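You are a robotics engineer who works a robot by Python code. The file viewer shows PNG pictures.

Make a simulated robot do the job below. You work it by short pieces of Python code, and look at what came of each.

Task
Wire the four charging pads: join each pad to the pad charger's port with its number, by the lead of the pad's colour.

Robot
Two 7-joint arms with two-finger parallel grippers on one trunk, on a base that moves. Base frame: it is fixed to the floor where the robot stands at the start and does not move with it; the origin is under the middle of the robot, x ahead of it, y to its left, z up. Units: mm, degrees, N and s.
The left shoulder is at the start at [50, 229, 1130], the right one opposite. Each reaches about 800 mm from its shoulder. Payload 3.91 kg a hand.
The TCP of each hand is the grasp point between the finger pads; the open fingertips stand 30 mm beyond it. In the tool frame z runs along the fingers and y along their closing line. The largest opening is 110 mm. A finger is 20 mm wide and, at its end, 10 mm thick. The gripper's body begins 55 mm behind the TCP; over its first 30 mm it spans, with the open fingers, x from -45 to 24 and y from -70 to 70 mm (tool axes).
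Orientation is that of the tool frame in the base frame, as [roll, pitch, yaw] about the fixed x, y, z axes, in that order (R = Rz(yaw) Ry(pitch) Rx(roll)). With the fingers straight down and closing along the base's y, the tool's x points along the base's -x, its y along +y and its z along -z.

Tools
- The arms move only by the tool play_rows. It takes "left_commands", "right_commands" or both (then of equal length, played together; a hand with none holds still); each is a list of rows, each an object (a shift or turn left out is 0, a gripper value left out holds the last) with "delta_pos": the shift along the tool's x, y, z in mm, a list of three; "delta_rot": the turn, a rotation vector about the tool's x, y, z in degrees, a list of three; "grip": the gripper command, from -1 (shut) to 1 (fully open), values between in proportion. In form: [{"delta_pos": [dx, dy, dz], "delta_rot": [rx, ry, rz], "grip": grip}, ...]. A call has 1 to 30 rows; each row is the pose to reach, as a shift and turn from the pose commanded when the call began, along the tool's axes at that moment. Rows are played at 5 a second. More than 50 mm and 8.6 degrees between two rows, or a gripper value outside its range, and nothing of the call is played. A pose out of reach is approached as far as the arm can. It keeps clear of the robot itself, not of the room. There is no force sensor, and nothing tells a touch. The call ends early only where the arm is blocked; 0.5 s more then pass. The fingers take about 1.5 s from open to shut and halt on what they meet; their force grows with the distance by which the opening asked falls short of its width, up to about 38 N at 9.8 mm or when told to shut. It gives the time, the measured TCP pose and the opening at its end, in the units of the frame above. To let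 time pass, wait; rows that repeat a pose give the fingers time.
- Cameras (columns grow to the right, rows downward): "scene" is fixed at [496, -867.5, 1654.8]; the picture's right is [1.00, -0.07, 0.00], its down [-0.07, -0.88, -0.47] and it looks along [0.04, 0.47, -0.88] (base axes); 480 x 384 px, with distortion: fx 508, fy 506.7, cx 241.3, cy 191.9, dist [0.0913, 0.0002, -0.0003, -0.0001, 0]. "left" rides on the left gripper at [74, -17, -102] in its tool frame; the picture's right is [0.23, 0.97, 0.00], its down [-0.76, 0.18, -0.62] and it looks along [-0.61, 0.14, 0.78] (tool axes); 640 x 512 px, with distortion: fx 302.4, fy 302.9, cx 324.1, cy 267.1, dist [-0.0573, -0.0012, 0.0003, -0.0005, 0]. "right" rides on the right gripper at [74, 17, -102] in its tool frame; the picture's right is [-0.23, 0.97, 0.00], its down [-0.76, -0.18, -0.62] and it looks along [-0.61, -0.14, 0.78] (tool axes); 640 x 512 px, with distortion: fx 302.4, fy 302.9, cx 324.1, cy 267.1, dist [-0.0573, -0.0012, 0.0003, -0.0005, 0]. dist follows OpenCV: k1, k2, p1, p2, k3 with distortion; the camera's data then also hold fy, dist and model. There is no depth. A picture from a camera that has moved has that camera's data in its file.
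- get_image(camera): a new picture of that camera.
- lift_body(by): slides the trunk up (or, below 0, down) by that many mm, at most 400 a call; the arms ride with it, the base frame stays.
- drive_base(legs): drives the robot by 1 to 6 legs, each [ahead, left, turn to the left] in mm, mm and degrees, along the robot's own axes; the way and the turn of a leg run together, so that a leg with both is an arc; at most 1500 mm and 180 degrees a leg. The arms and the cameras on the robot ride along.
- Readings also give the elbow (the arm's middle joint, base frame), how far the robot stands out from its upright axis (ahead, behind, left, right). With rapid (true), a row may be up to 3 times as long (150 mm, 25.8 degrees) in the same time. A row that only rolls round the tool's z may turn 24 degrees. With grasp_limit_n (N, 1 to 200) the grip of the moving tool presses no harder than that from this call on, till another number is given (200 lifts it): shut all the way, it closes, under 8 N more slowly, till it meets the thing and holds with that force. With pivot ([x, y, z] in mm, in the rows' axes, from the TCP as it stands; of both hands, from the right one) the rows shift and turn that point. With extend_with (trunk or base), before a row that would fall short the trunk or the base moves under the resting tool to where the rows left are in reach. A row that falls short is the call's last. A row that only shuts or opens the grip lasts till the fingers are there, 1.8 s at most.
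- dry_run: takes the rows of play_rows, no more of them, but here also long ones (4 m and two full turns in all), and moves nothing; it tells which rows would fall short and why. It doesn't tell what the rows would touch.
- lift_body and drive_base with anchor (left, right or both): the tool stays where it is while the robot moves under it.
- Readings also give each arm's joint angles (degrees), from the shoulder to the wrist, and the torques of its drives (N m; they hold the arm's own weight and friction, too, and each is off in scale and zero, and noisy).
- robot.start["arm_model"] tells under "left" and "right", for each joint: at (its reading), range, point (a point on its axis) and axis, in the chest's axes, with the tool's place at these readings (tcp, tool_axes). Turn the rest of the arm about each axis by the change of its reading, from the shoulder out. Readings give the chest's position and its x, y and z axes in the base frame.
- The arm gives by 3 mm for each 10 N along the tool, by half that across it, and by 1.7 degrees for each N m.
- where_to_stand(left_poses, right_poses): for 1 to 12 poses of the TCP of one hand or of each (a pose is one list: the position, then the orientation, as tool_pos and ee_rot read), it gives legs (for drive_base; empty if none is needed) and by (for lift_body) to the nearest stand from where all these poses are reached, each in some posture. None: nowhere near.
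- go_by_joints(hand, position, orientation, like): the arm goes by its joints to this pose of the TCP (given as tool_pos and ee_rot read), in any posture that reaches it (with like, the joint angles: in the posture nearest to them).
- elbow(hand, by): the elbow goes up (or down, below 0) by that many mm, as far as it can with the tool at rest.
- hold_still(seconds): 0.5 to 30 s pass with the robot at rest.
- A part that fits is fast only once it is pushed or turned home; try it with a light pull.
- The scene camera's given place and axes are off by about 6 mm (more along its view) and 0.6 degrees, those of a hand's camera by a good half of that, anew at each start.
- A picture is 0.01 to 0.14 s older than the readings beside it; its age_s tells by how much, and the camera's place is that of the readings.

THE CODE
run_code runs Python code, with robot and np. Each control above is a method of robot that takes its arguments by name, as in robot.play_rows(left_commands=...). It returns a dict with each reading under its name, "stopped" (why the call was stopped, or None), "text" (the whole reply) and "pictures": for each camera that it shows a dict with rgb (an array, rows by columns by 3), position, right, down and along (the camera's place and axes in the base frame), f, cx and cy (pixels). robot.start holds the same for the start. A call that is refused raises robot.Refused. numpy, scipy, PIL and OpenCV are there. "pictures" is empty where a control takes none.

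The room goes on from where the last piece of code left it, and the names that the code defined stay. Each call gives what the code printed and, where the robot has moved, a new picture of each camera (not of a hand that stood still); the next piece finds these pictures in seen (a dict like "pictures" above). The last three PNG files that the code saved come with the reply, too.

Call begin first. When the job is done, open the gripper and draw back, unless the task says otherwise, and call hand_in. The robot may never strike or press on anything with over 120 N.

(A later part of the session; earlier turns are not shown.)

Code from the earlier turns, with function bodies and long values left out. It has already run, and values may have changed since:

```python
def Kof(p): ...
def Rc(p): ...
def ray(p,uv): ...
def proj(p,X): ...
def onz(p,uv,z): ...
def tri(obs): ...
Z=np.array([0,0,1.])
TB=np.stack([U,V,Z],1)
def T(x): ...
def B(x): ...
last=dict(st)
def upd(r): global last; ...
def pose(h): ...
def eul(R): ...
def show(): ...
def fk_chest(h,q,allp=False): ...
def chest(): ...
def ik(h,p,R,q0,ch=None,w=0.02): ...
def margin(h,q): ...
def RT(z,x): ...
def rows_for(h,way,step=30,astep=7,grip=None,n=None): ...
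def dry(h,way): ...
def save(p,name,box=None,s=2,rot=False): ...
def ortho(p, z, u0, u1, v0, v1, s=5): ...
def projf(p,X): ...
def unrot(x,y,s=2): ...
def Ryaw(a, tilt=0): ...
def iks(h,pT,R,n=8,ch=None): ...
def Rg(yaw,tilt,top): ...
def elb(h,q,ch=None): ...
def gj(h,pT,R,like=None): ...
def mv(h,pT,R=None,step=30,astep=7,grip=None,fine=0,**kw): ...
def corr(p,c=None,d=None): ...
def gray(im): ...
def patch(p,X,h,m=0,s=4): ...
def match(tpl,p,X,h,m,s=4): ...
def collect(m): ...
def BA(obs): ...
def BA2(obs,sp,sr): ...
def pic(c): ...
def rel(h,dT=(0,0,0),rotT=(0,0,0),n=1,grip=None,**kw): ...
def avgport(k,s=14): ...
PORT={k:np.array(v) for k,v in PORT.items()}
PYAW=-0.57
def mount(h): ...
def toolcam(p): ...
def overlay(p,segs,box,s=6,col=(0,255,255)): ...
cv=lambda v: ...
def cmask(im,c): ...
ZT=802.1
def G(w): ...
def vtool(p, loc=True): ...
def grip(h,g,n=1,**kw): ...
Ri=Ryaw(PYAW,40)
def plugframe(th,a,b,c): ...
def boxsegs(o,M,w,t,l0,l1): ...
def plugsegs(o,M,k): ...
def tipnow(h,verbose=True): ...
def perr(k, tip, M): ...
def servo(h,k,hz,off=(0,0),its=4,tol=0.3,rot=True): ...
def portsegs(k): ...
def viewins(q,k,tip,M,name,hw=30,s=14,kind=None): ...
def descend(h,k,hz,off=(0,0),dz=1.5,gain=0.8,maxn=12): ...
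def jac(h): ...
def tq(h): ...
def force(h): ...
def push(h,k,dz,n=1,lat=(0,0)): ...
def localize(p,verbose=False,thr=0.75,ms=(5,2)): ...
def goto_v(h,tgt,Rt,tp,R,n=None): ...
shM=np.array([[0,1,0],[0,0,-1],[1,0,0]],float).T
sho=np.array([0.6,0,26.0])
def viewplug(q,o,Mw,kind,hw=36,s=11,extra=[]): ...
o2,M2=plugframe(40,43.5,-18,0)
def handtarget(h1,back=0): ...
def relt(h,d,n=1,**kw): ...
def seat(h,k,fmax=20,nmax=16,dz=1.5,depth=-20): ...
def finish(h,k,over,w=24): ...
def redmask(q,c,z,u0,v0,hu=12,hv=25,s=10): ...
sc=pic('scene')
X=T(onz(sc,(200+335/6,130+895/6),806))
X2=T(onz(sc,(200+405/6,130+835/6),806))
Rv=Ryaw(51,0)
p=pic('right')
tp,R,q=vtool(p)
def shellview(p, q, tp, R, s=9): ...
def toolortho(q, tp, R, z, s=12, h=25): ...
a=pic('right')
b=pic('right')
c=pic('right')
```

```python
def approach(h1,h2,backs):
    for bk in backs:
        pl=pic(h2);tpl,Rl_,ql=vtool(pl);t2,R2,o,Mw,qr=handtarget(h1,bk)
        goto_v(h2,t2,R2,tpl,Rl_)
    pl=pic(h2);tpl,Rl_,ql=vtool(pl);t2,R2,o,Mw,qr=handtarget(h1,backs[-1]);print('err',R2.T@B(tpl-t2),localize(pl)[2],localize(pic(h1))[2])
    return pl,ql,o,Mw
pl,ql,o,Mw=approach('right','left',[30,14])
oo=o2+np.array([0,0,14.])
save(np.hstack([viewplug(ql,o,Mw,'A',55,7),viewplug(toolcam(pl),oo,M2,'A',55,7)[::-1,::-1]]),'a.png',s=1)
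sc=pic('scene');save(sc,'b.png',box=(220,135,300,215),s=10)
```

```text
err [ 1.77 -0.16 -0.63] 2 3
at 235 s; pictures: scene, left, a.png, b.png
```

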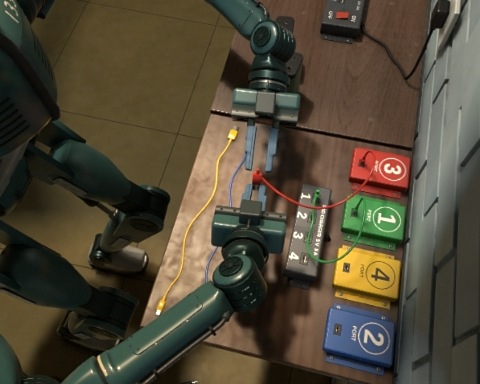

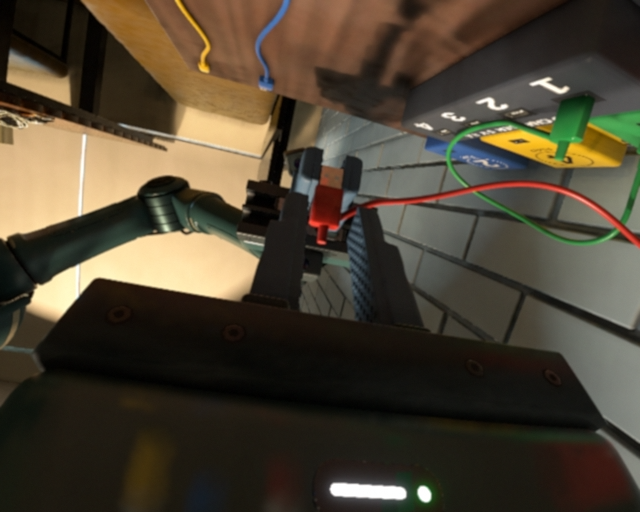

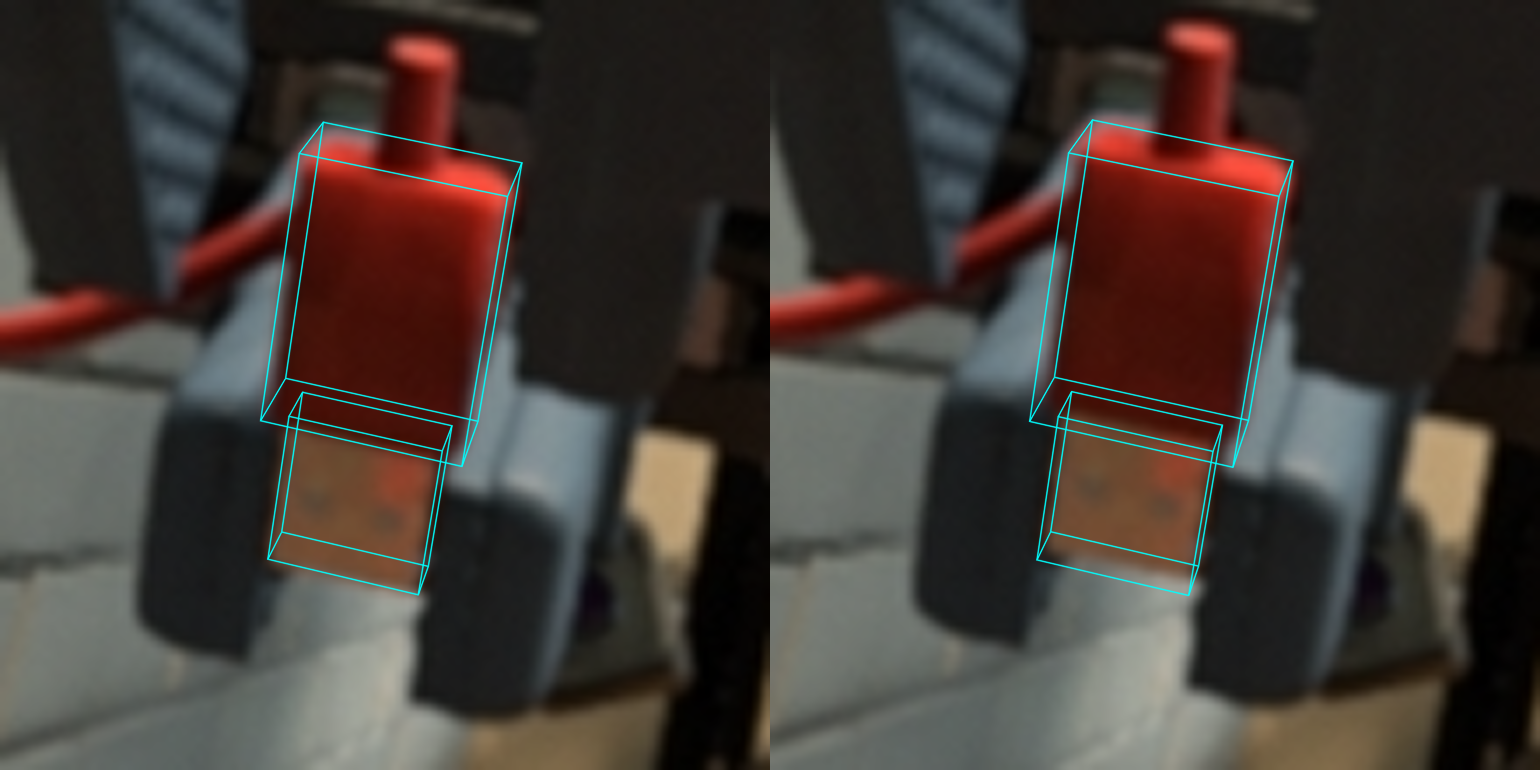

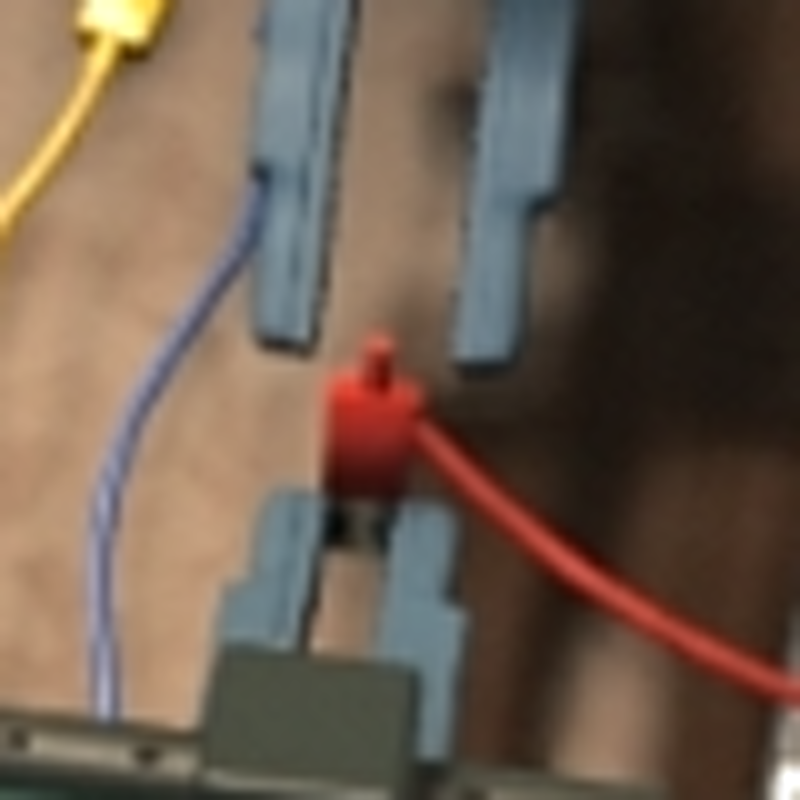

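```python
relt('left',(-1.7,-0.7,14.3),n=4)
pl=pic('left');o2c=o2+np.array([0,0.45,0])
save(viewplug(toolcam(pl),o2c,M2,'A',55,7)[::-1,::-1],'a.png',s=1)
sc=pic('scene');save(sc,'b.png',box=(220,135,300,215),s=10)
```

```text
at 236 s; pictures: scene, left, a.png, b.png
```

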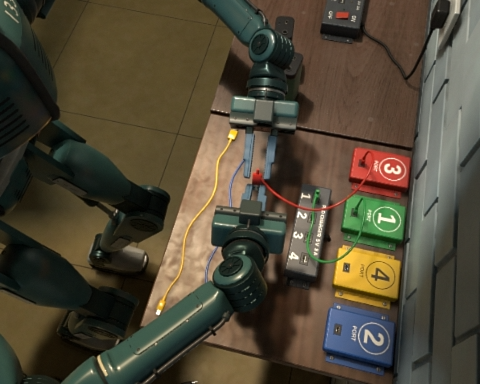

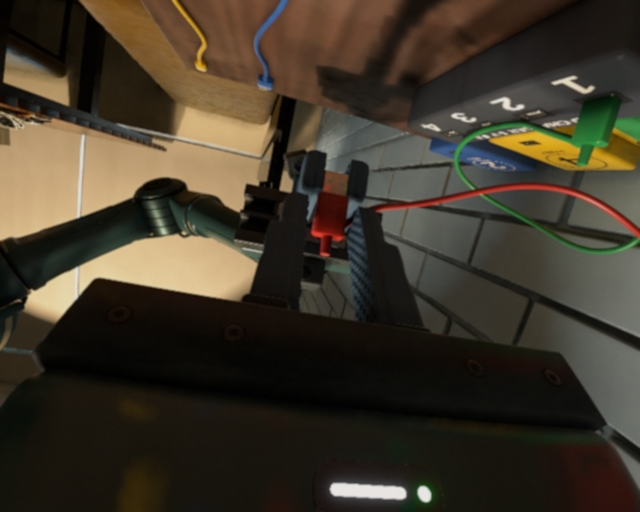

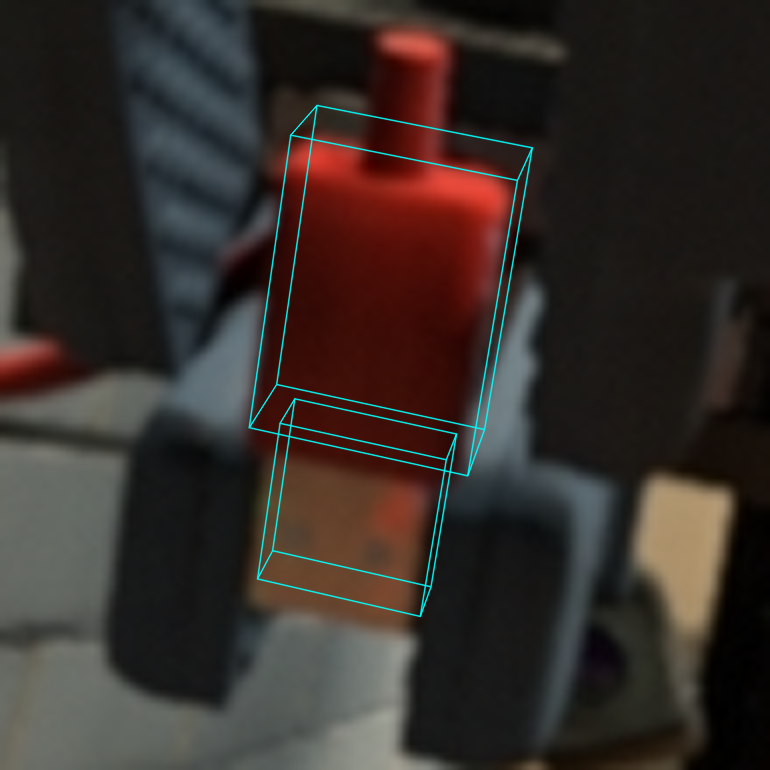

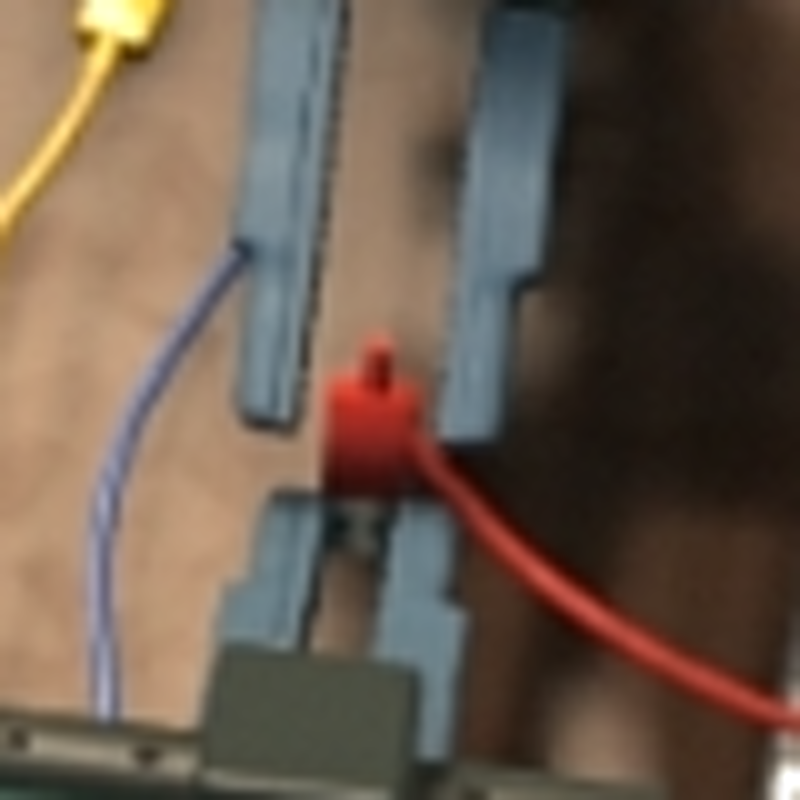

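```python
relt('left',(0.9,0.4,0.5))
grip('left',-1,4);print(last['left_width'])
a=pic('left')
grip('right',G(24),3);print(last['left_width'],last['right_width'])
relt('right',(6,0,-40),n=4)
b=pic('left');pr=pic('right')
tpl,Rl_,ql=vtool(b);tpr,Rr_,qr=vtool(pr)
save(np.hstack([viewplug(toolcam(x),o2c,M2,'A',50,7)[::-1,::-1] for x in(a,b)]),'a.png',s=1)
save(viewplug(qr,B(tpl)+Rl_@o2c,Rl_@M2,'A',50,8),'b.png',s=1)
```

```text
14.2
14.2 23.8
at 240 s; pictures: scene, right, left, a.png, b.png
```

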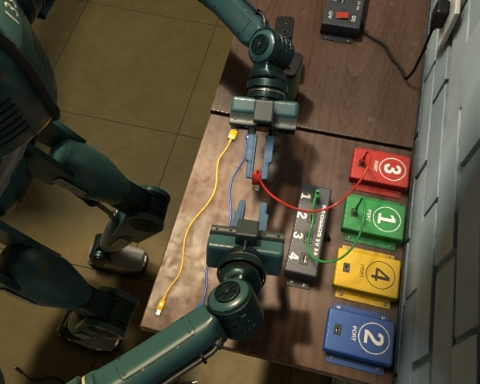

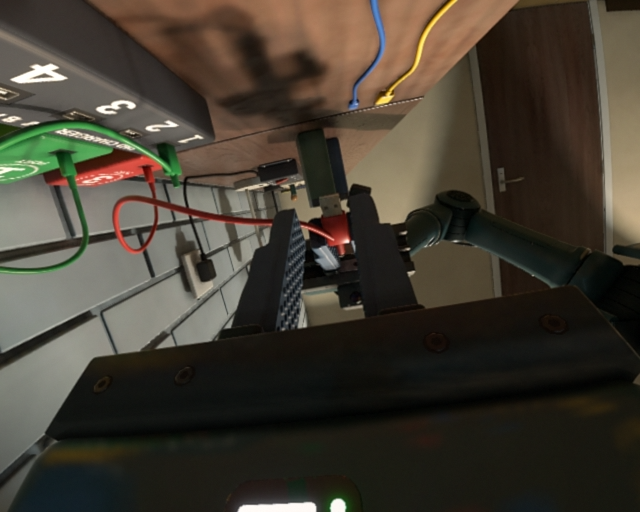

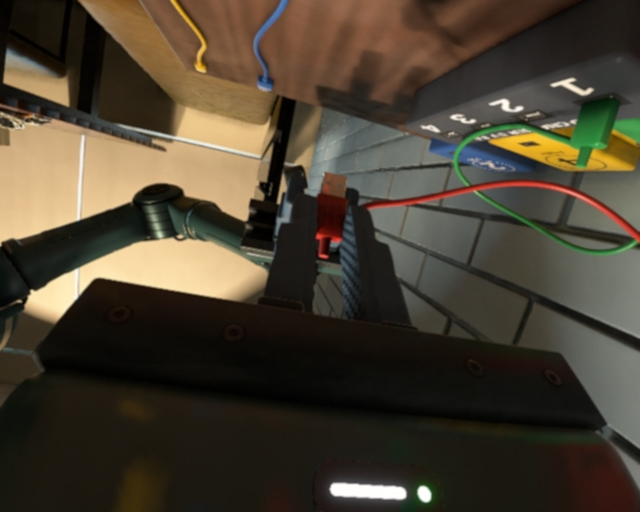

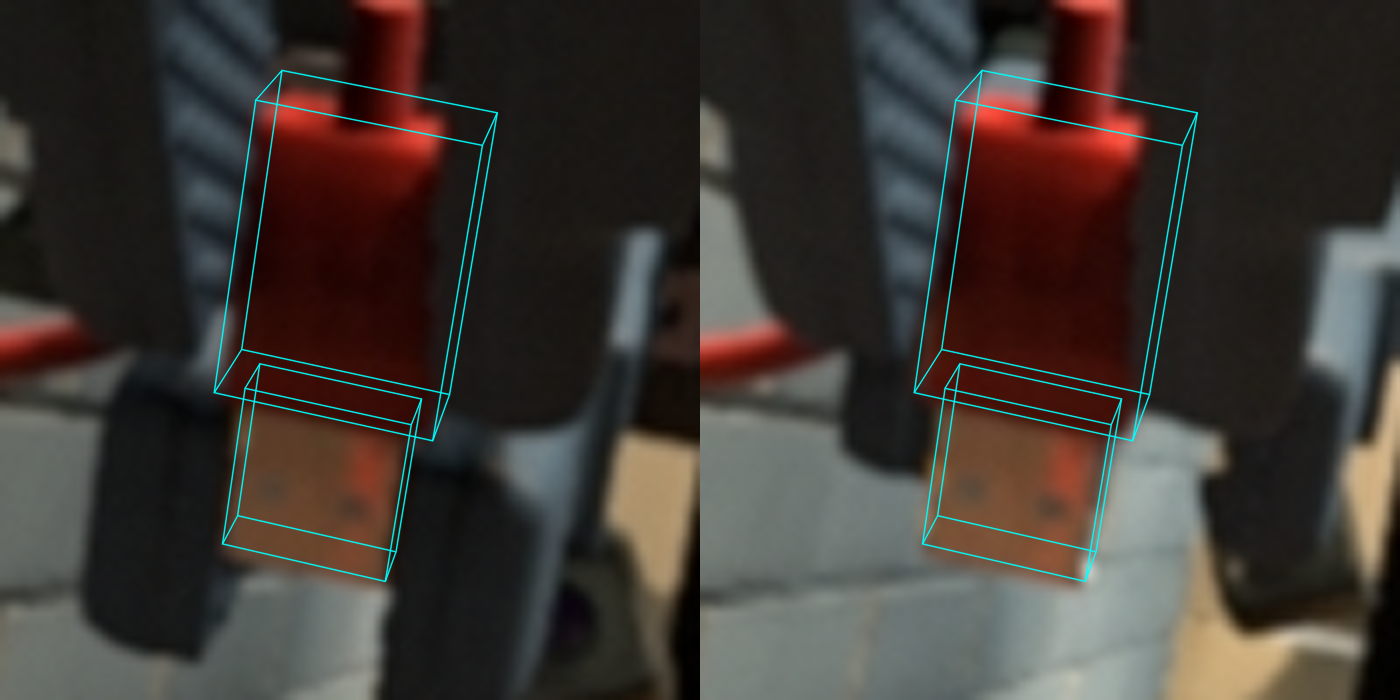

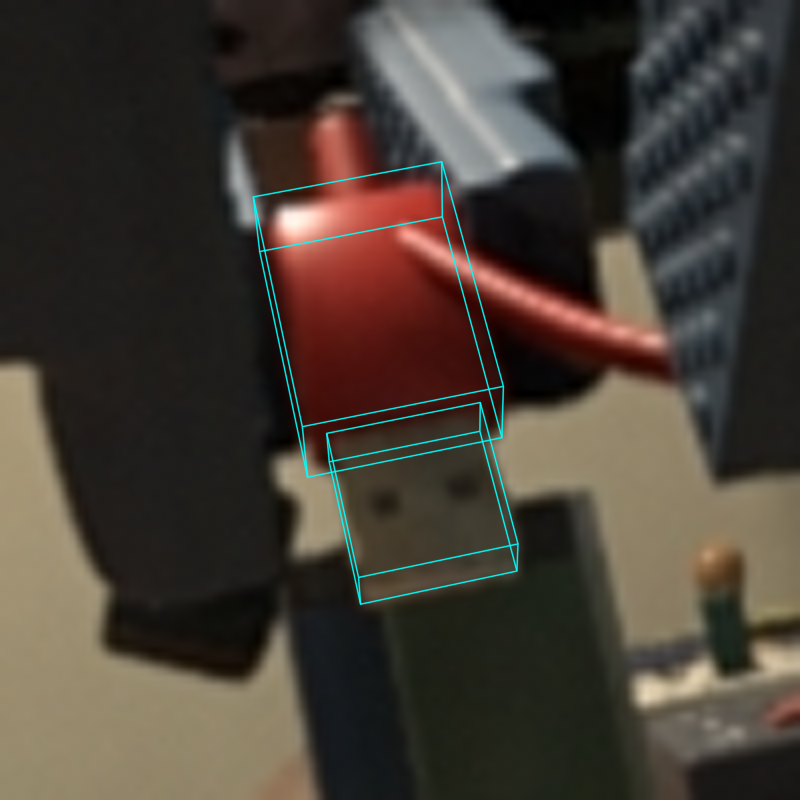

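```python
mv('right',[640,-400,940],pose('right')[1]);mv('right',[640,-450,1000],Ryaw(90,45))
mv('left',[640,-220,980],Ryaw(-40,45),step=20,astep=6);mv('left',[630,-170,1000],Ri,step=20,astep=6)
pl0=pic('left')
mv('left',[620,-40,1020],Ri,step=20)
mv('right',[770,-400,960],Ryaw(90,25));show()
pr=pic('right');sc=pic('scene');pl=pic('left')
qr=localize(pr,True)[0];ql0=localize(pl0,True)[0]
save(pr,'a.png',box=(100,0,460,280),s=4);save(pl0,'b.png',box=(100,30,400,230),s=5)
```

```text
left T [ 621.34  -42.2  1021.4 ] z [ 0.64 -0.   -0.77] x [-0.77  0.01 -0.64] w 14.2 q [63.3, 66.1, -50.5, 138.5, 57.4, -90.5, 62.2] elb [ 377.13  218.04 1072.8 ]
right T [ 770.22 -399.4   962.8 ] z [-0.    0.42 -0.91] x [-0.   -0.91 -0.42] w 24.0 q [81.5, 29.6, -73.2, 70.6, 97.8, -83.4, -49.9] elb [ 530.15 -654.96 1089.4 ]
base [101.0, -336.7, -17.0] chest [ 200.59 -289.71 1125.4 ] t 249.2
loc ['d3', 'd4', 'PAD', '5V', 'gP', 'yP', 'bP', 'yD', 'yS'] [-0.77  0.95 -0.52] [ 0.01 -0.02  0.05]
loc ['d1', 'd3', 'd4', '5V', 'yP', 'yD'] [ 0.98 -0.23  1.05] [-0.08 -0.13 -0.04]
at 249 s; pictures: scene, right, left, a.png, b.png
```

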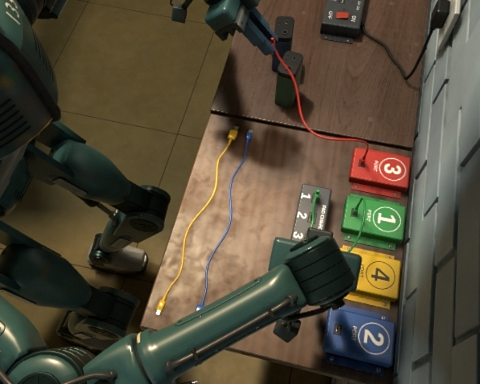

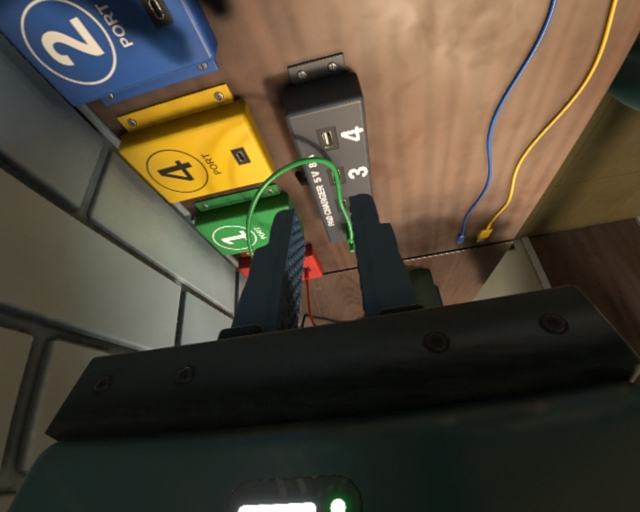

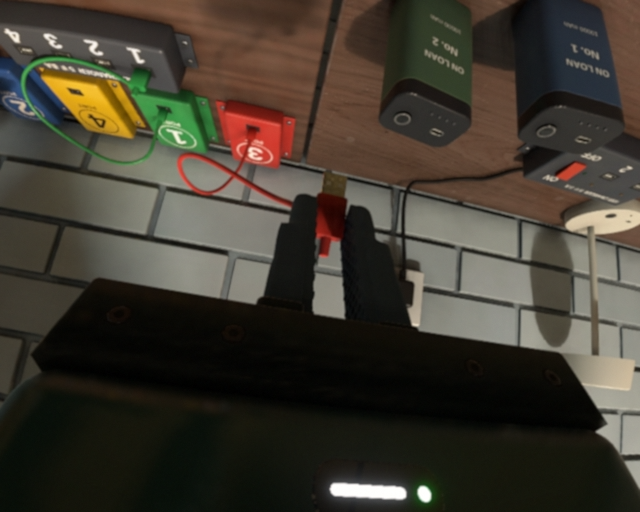

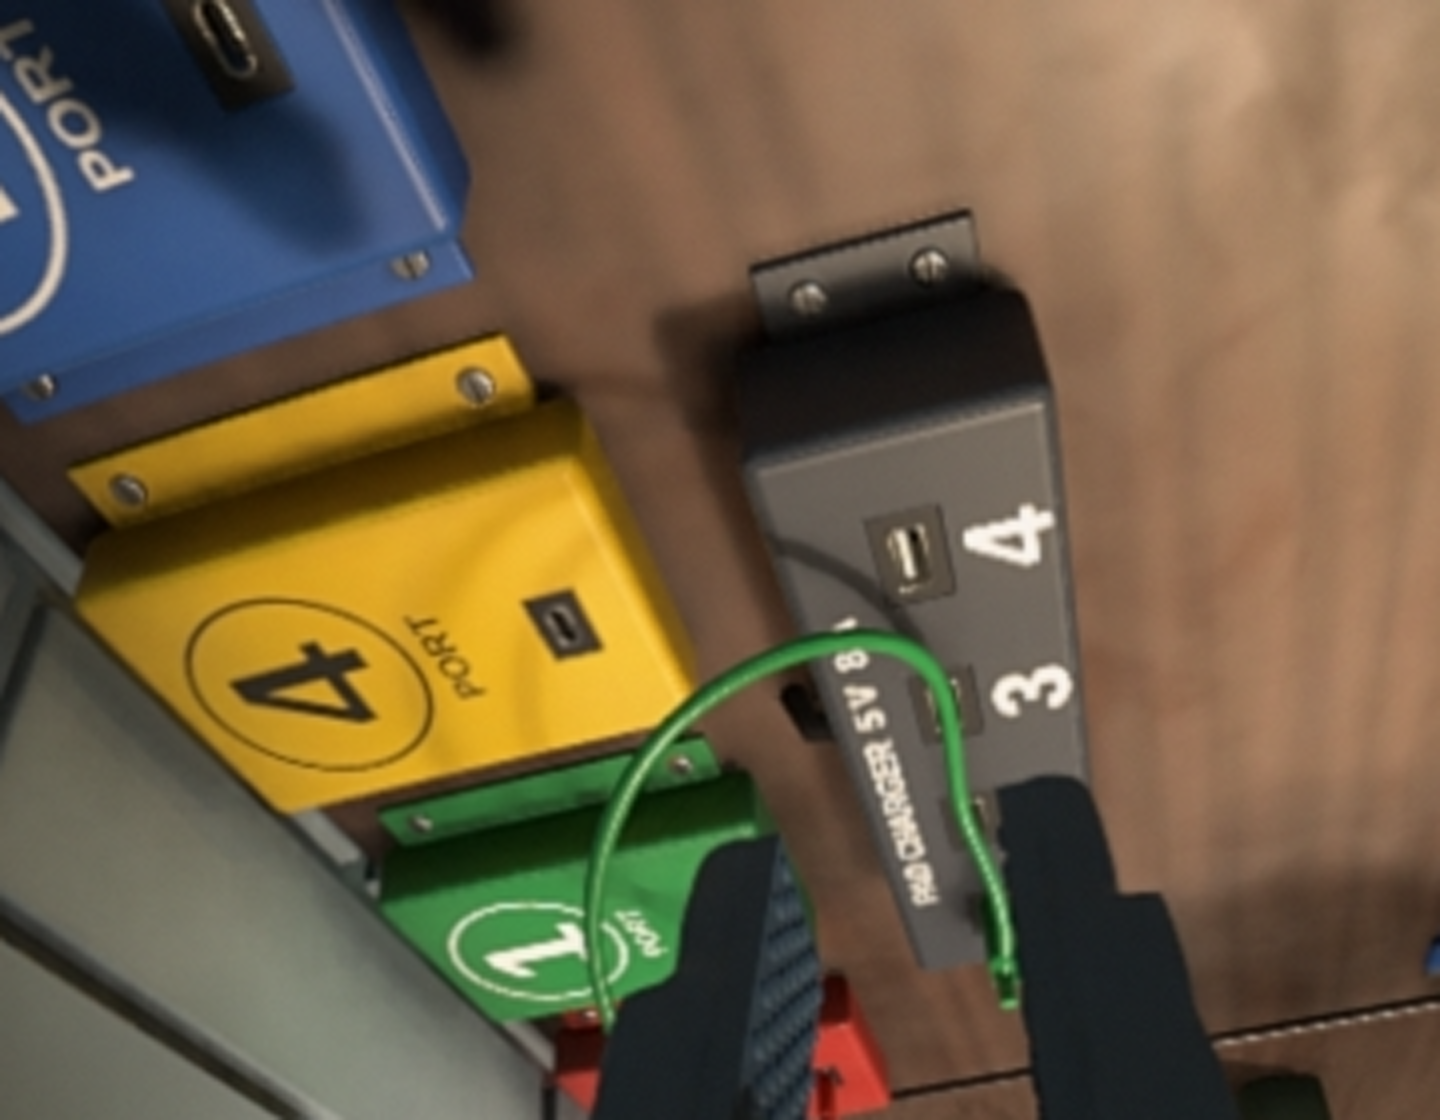

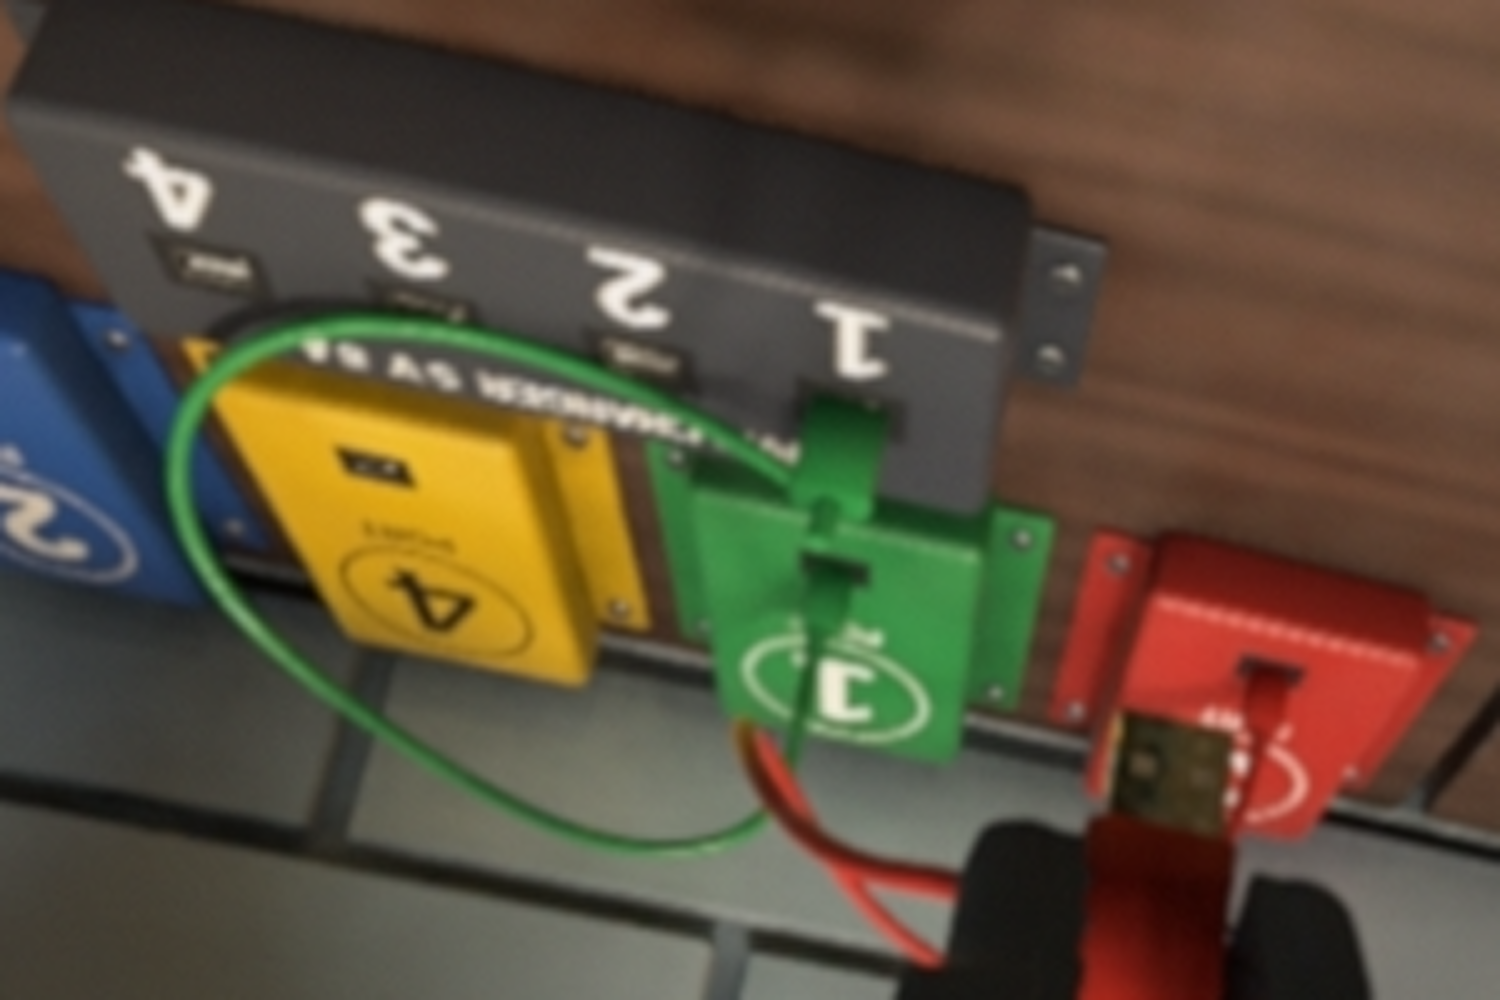

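```python
def curve3(pa,ca,pb,cb):
    cb=np.array(cb,float);t=np.linspace(0,len(cb)-1,200);cbi=np.stack([np.interp(t,range(len(cb)),cb[:,i]) for i in(0,1)],1)
    out=[]
    for uv in ca:
        r=[tri([(pa,tuple(uv)),(pb,tuple(w))]) for w in cbi];e=np.array([x[1][0] for x in r])
        c=[i for i in range(1,199) if e[i]<=e[i-1] and e[i]<=e[i+1] and e[i]<1.5]
        out.append([T(r[i][0]).round(0).tolist() for i in c])
    return out
ca=[(100+x/4-.4,y/4-.4) for x,y in[(962,800),(945,690),(870,640),(780,660),(700,705),(630,790),(598,900)]]
cb=[(100+x/5-.4,30+y/5-.4) for x,y in[(780,475),(650,400),(500,345),(380,325),(280,335),(200,390),(178,470),(200,570),(300,680),(450,780),(600,845),(720,840),(790,780)]]
for x in curve3(qr,ca,ql0,cb):print(x)
mv('left',[700,85,1010],Ri,step=20);show()
```

```text
[[768.0, -282.0, 840.0], [765.0, -338.0, 885.0]]
[[766.0, -321.0, 843.0], [764.0, -342.0, 863.0]]
[[778.0, -331.0, 835.0], [776.0, -347.0, 852.0]]
[[802.0, -310.0, 812.0], [791.0, -357.0, 862.0]]
[[829.0, -287.0, 797.0], [805.0, -358.0, 870.0]]
[[821.0, -350.0, 878.0]]
[[834.0, -333.0, 886.0]]
left T [ 698.99   85.77 1011.4 ] z [ 0.64 -0.01 -0.77] x [-0.77  0.01 -0.64] w 14.2 q [56.9, 76.7, -47.7, 115.4, 64.5, -69.1, 36.5] elb [ 326.89  238.82 1096.3 ]
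right T [ 770.23 -399.09  962.7 ] z [ 0.    0.42 -0.91] x [-0.   -0.91 -0.42] w 24.0 q [80.9, 29.8, -73.4, 71.1, 97.4, -82.5, -50.0] elb [ 529.51 -653.59 1093.3 ]
base [101.0, -336.7, -17.0] chest [ 199.5  -288.59 1130.8 ] t 251.3
at 251 s; pictures: scene, left
```

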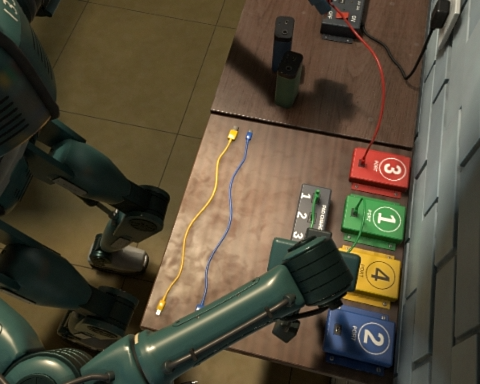

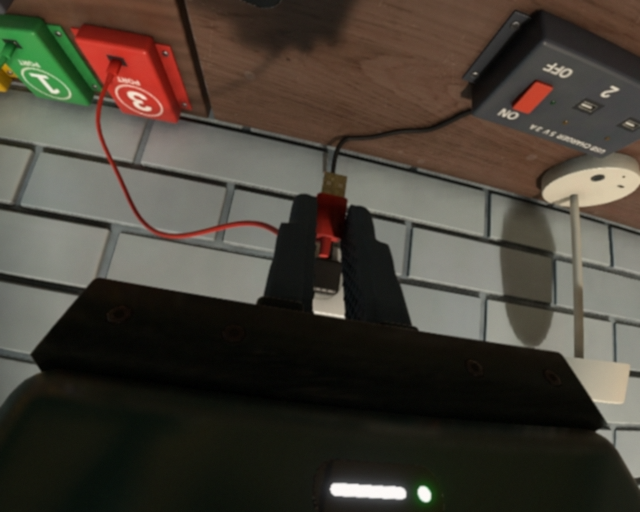

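```python
Rc_=Ryaw(0,40);zc=T(Rc_[:,2])
ap=np.array([795,-357,864.])
arc=[np.array([795,-232-112*np.cos(np.radians(a)),862+105*np.sin(np.radians(a))])-16*zc for a in(25,50,75,100,125,150,168)]
print(dry('right',[([720,-380,970],Rc_),(ap-16*zc,Rc_)]+[(x,Rc_) for x in arc]))
mv('right',[720,-380,970],Rc_,grip=G(26));mv('right',ap-55*zc,Rc_,step=20)
pr=pic('right');tp,R,qr=vtool(pr);print(tp,ap-55*zc)
im=overlay(qr,[[B(x) for x in[(766,-321,843),(776,-347,852),(791,-357,862),(805,-358,870),(821,-350,878),(834,-333,886)]]],(220,120,440,320),4)
save(im[::-1,::-1],'a.png',s=1)
```

```text
every row is in reach
[ 760.32 -356.05  906.14] [ 759.65 -357.    906.13]
at 256 s; pictures: scene, right, a.png
```

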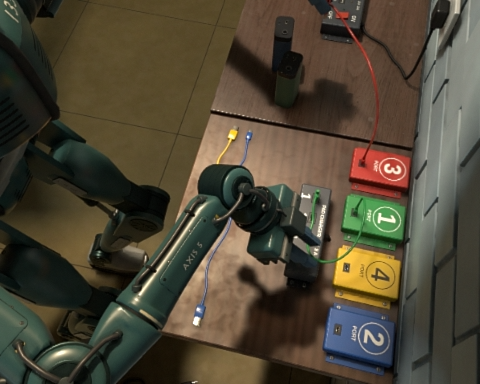

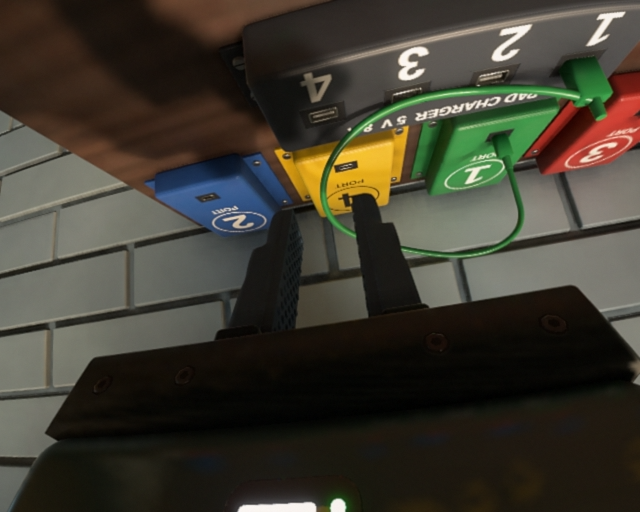

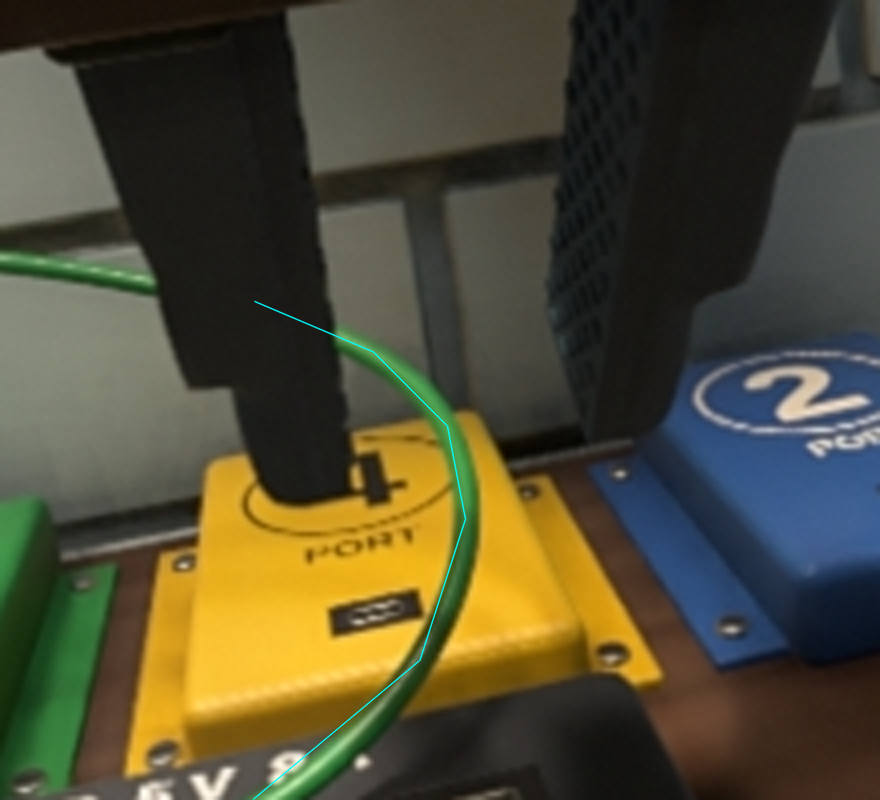

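```python
mv('right',ap-18*zc,Rc_,step=12)
grip('right',G(0.8),3);print(last['right_width'])
def path(h,way,step=15,astep=6,**kw):
    rows=rows_for(h,[(B(p),R) for p,R in way],step,astep);assert len(rows)<=30,len(rows)
    return upd(robot.play_rows(**{h+'_commands':rows},**kw))
path('right',[(x,Rc_) for x in arc[:4]],step=15)
a=pic('scene');b=pic('right')
save(a,'a.png',box=(220,100,420,300),s=4)
```

```text
2.2
at 262 s; pictures: scene, right, a.png
```

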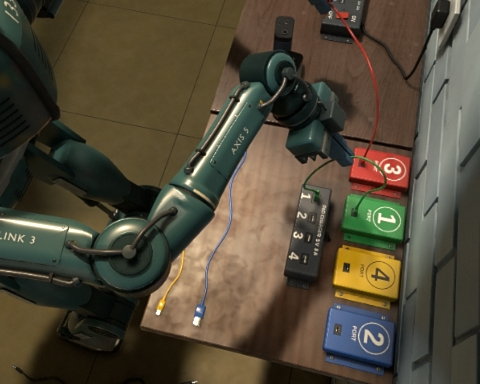

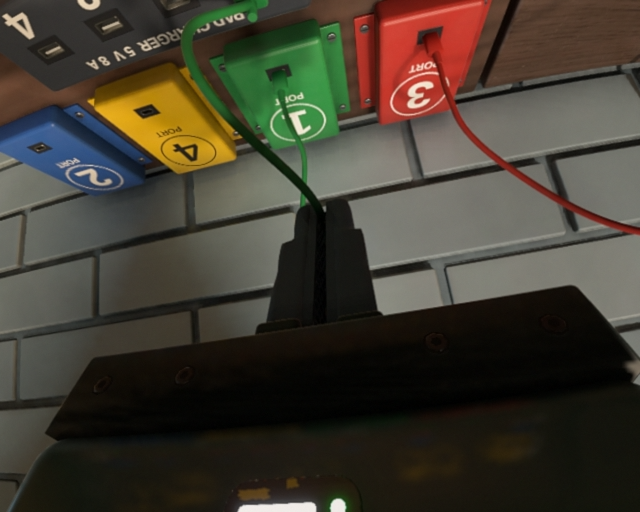

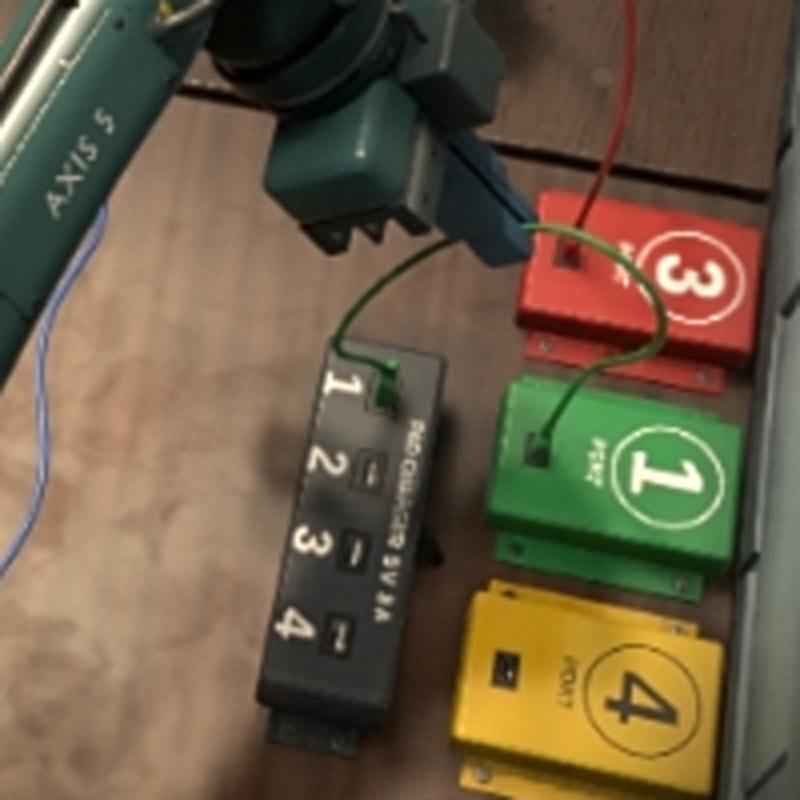

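```python
path('right',[(x,Rc_) for x in arc[4:]],step=15)
grip('right',G(8),2);robot.hold_still(seconds=0.5);grip('right',G(22),2)
a=pic('scene')
mv('right',arc[-1]-60*zc,Rc_,step=15)
upd(robot.hold_still(seconds=1))
b=pic('scene')
save(np.hstack([x['rgb'][100:300,220:420] for x in(a,b)]),'a.png',s=4)
```

```text
at 270 s; pictures: scene, right, a.png
```

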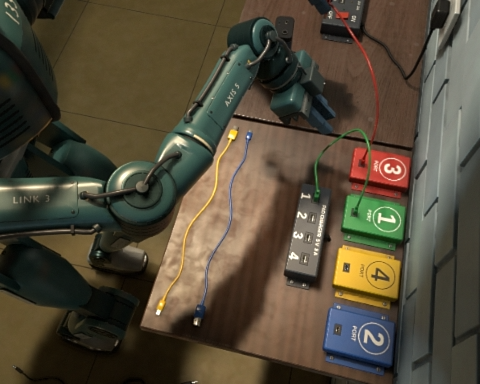

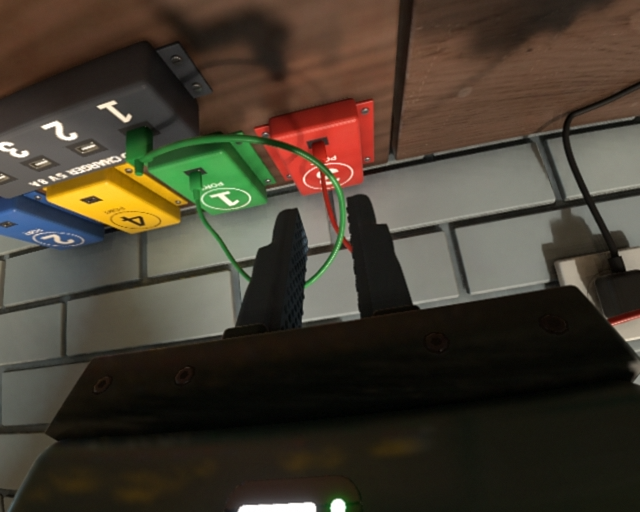

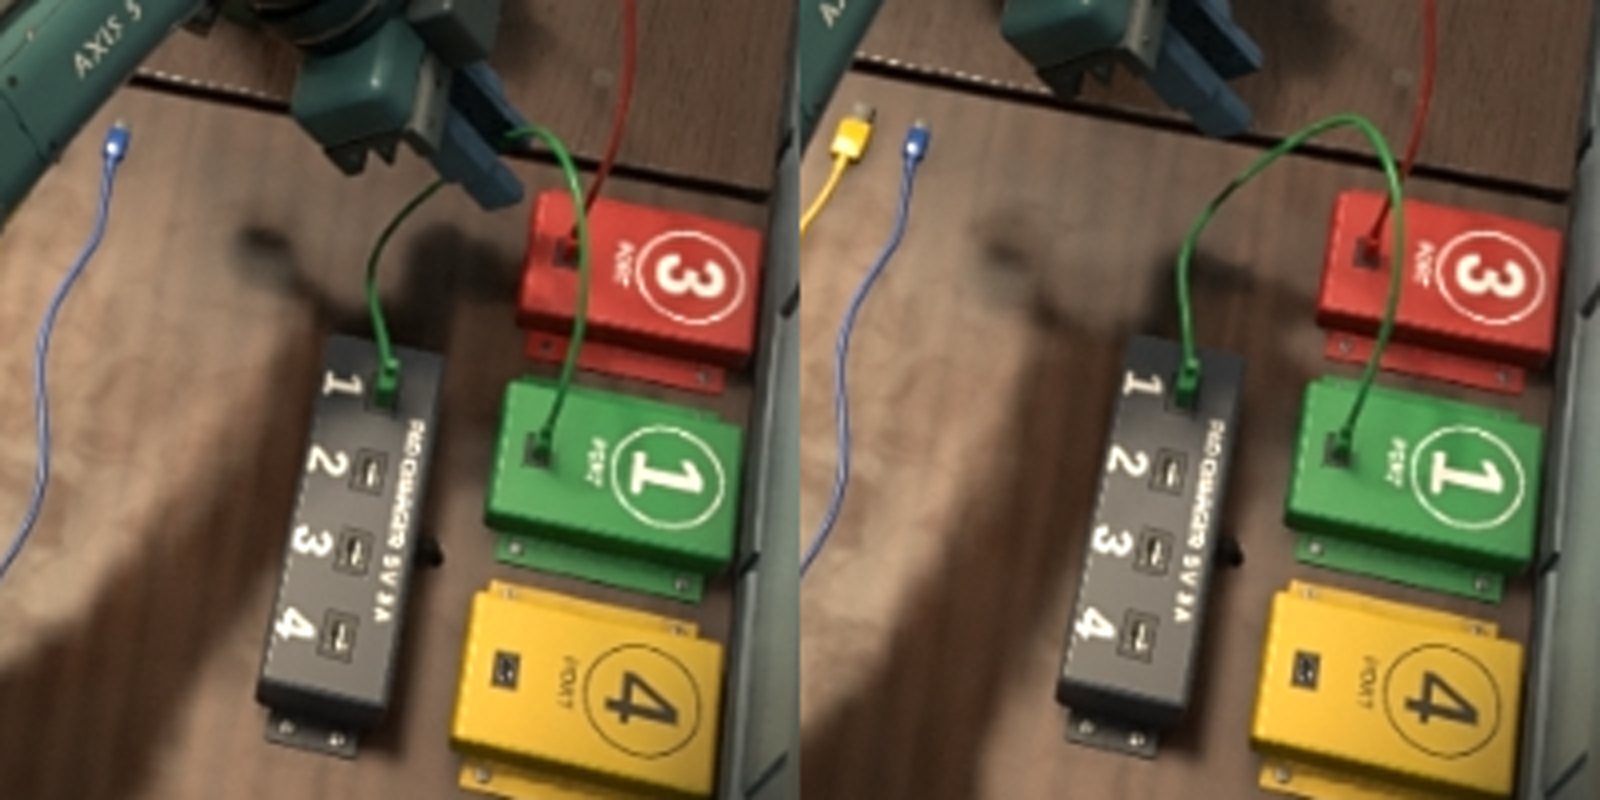

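```python
Rs=Ryaw(90+PYAW,40)
print(dry('right',[([720,-330,990],Ryaw(45,35)),([815,-330,940],Rs),([839.9,-252,856.5],Rs)]))
mv('right',[700,-200,990],Rc_);mv('right',[740,-350,980],Ryaw(45,35));mv('right',[825,-340,940],Rs,grip=G(20));mv('right',[839,-285,885],Rs,step=20)
pr=pic('right');tp,R,qr=vtool(pr);print(tp,localize(pr,True)[2]);show()
def seatmodel(k):
    wd=np.array([-np.sin(np.radians(PYAW)),np.cos(np.radians(PYAW)),0]);nd=np.cross(wd,Z)
    return B(PORT[k]-Z*(6.4 if k in 'rgby' else 11.6)),TB@np.stack([wd,nd,-Z],1)
save(viewplug(qr,*seatmodel('g'),'C',36,11),'a.png',s=1)
```

```text
right hand would fall short: row 3 (row 3: the arm is stretched; short by 6.0 mm and 0.0 degrees; the last pose is in reach with the trunk moved by -50.0 mm; with extend_with the robot looks for a place from which the rows are in reach)
!! off right [-2.25 -3.4  -0.5 ] 0.6 
loc ['d1', 'd2', 'd3', 'PAD', '5V', 'RGER', 'gP', 'gD'] [-0.58 -0.88  0.33] [-0.06 -0.04 -0.02]
[ 838.27 -282.04  884.37] 8
left T [ 698.8    85.71 1011.3 ] z [ 0.64 -0.   -0.77] x [-0.77  0.01 -0.64] w 14.2 q [58.7, 77.1, -49.8, 115.4, 64.8, -68.7, 36.8] elb [ 325.61  239.88 1097.8 ]
right T [ 839.41 -283.14  884.8 ] z [ 0.01  0.64 -0.77] x [-0.01 -0.77 -0.64] w 19.7 q [75.2, 0.2, -64.3, 23.8, 99.1, -73.1, -75.1] elb [ 552.47 -499.43 1060.6 ]
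base [101.0, -336.7, -17.0] chest [ 201.52 -289.   1130.6 ] t 276.1
at 276 s; pictures: scene, right, a.png
```

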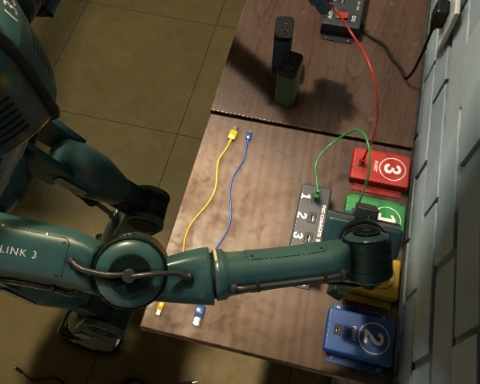

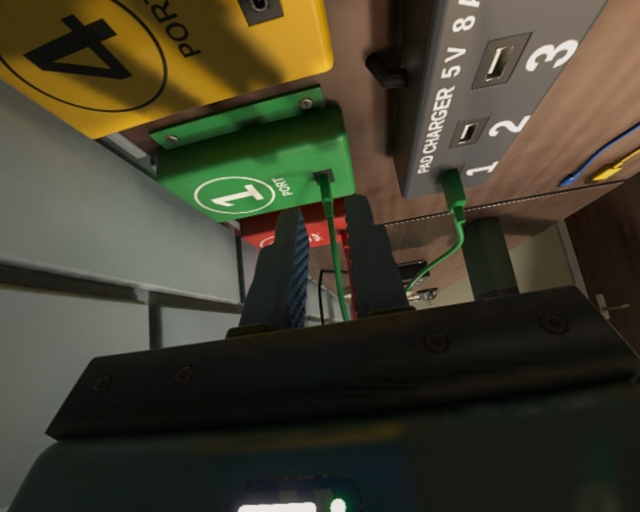

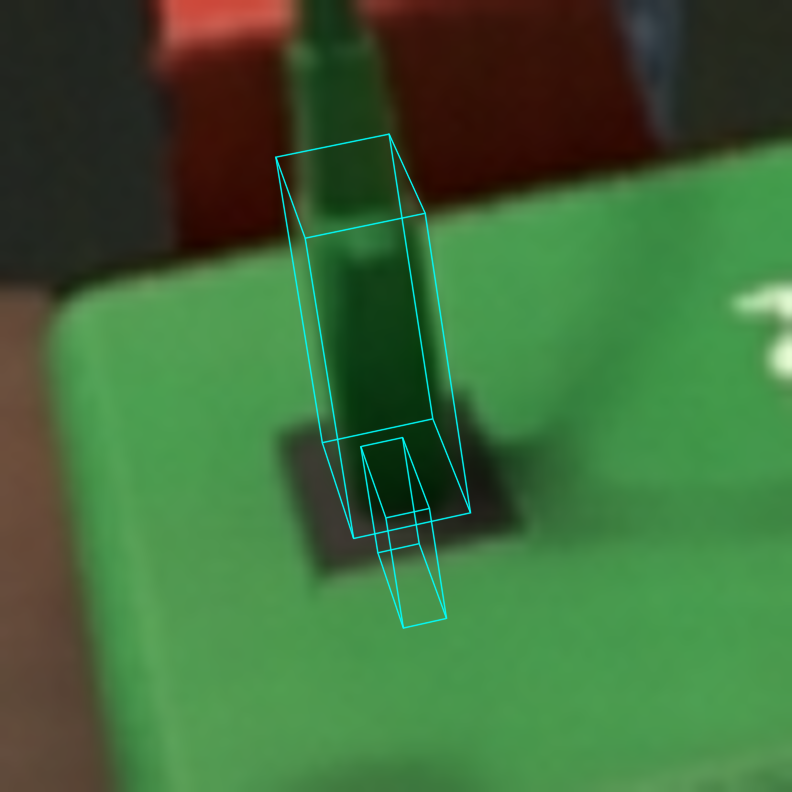

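```python
upd(robot.lift_body(by=-60,anchor='both'));show()
tipo,tipM=plugframe(40,38.8,-16,0.0)
def reach_tip(h,k,d,n=None):
    tip,M,p,q,nn=tipnow(h);e=tip-PORT[k];print(e,nn);rel(h,np.array(d)-e,n=n or max(1,int(np.linalg.norm(np.array(d)-e)/8)))
reach_tip('right','g',(0,-10,3));reach_tip('right','g',(0,0,-6.4));tip,M,p,q,nn=tipnow('right');print(tip-PORT['g'],nn)
save(p,'a.png',box=(270,160,390,280),s=7,rot=True)
```

```text
left T [ 699.1    85.07 1011.2 ] z [ 0.64 -0.   -0.77] x [-0.77  0.01 -0.64] w 14.2 q [66.9, 74.2, -46.0, 113.1, 70.1, -79.2, 33.6] elb [ 345.35  238.17 1043.7 ]
right T [ 840.64 -283.07  886.  ] z [ 0.01  0.64 -0.77] x [-0.01 -0.77 -0.64] w 19.7 q [79.8, 4.2, -66.0, 32.7, 100.8, -75.9, -66.7] elb [ 560.44 -519.25 1019.1 ]
base [101.0, -336.7, -17.0] chest [ 200.43 -289.55 1068.6 ] t 277.7
[ -1.25 -30.49  22.88] 9
[  0.63 -11.46   2.5 ] 7
[-1.    0.63 -6.4 ] 5
at 280 s; pictures: scene, right, a.png
```

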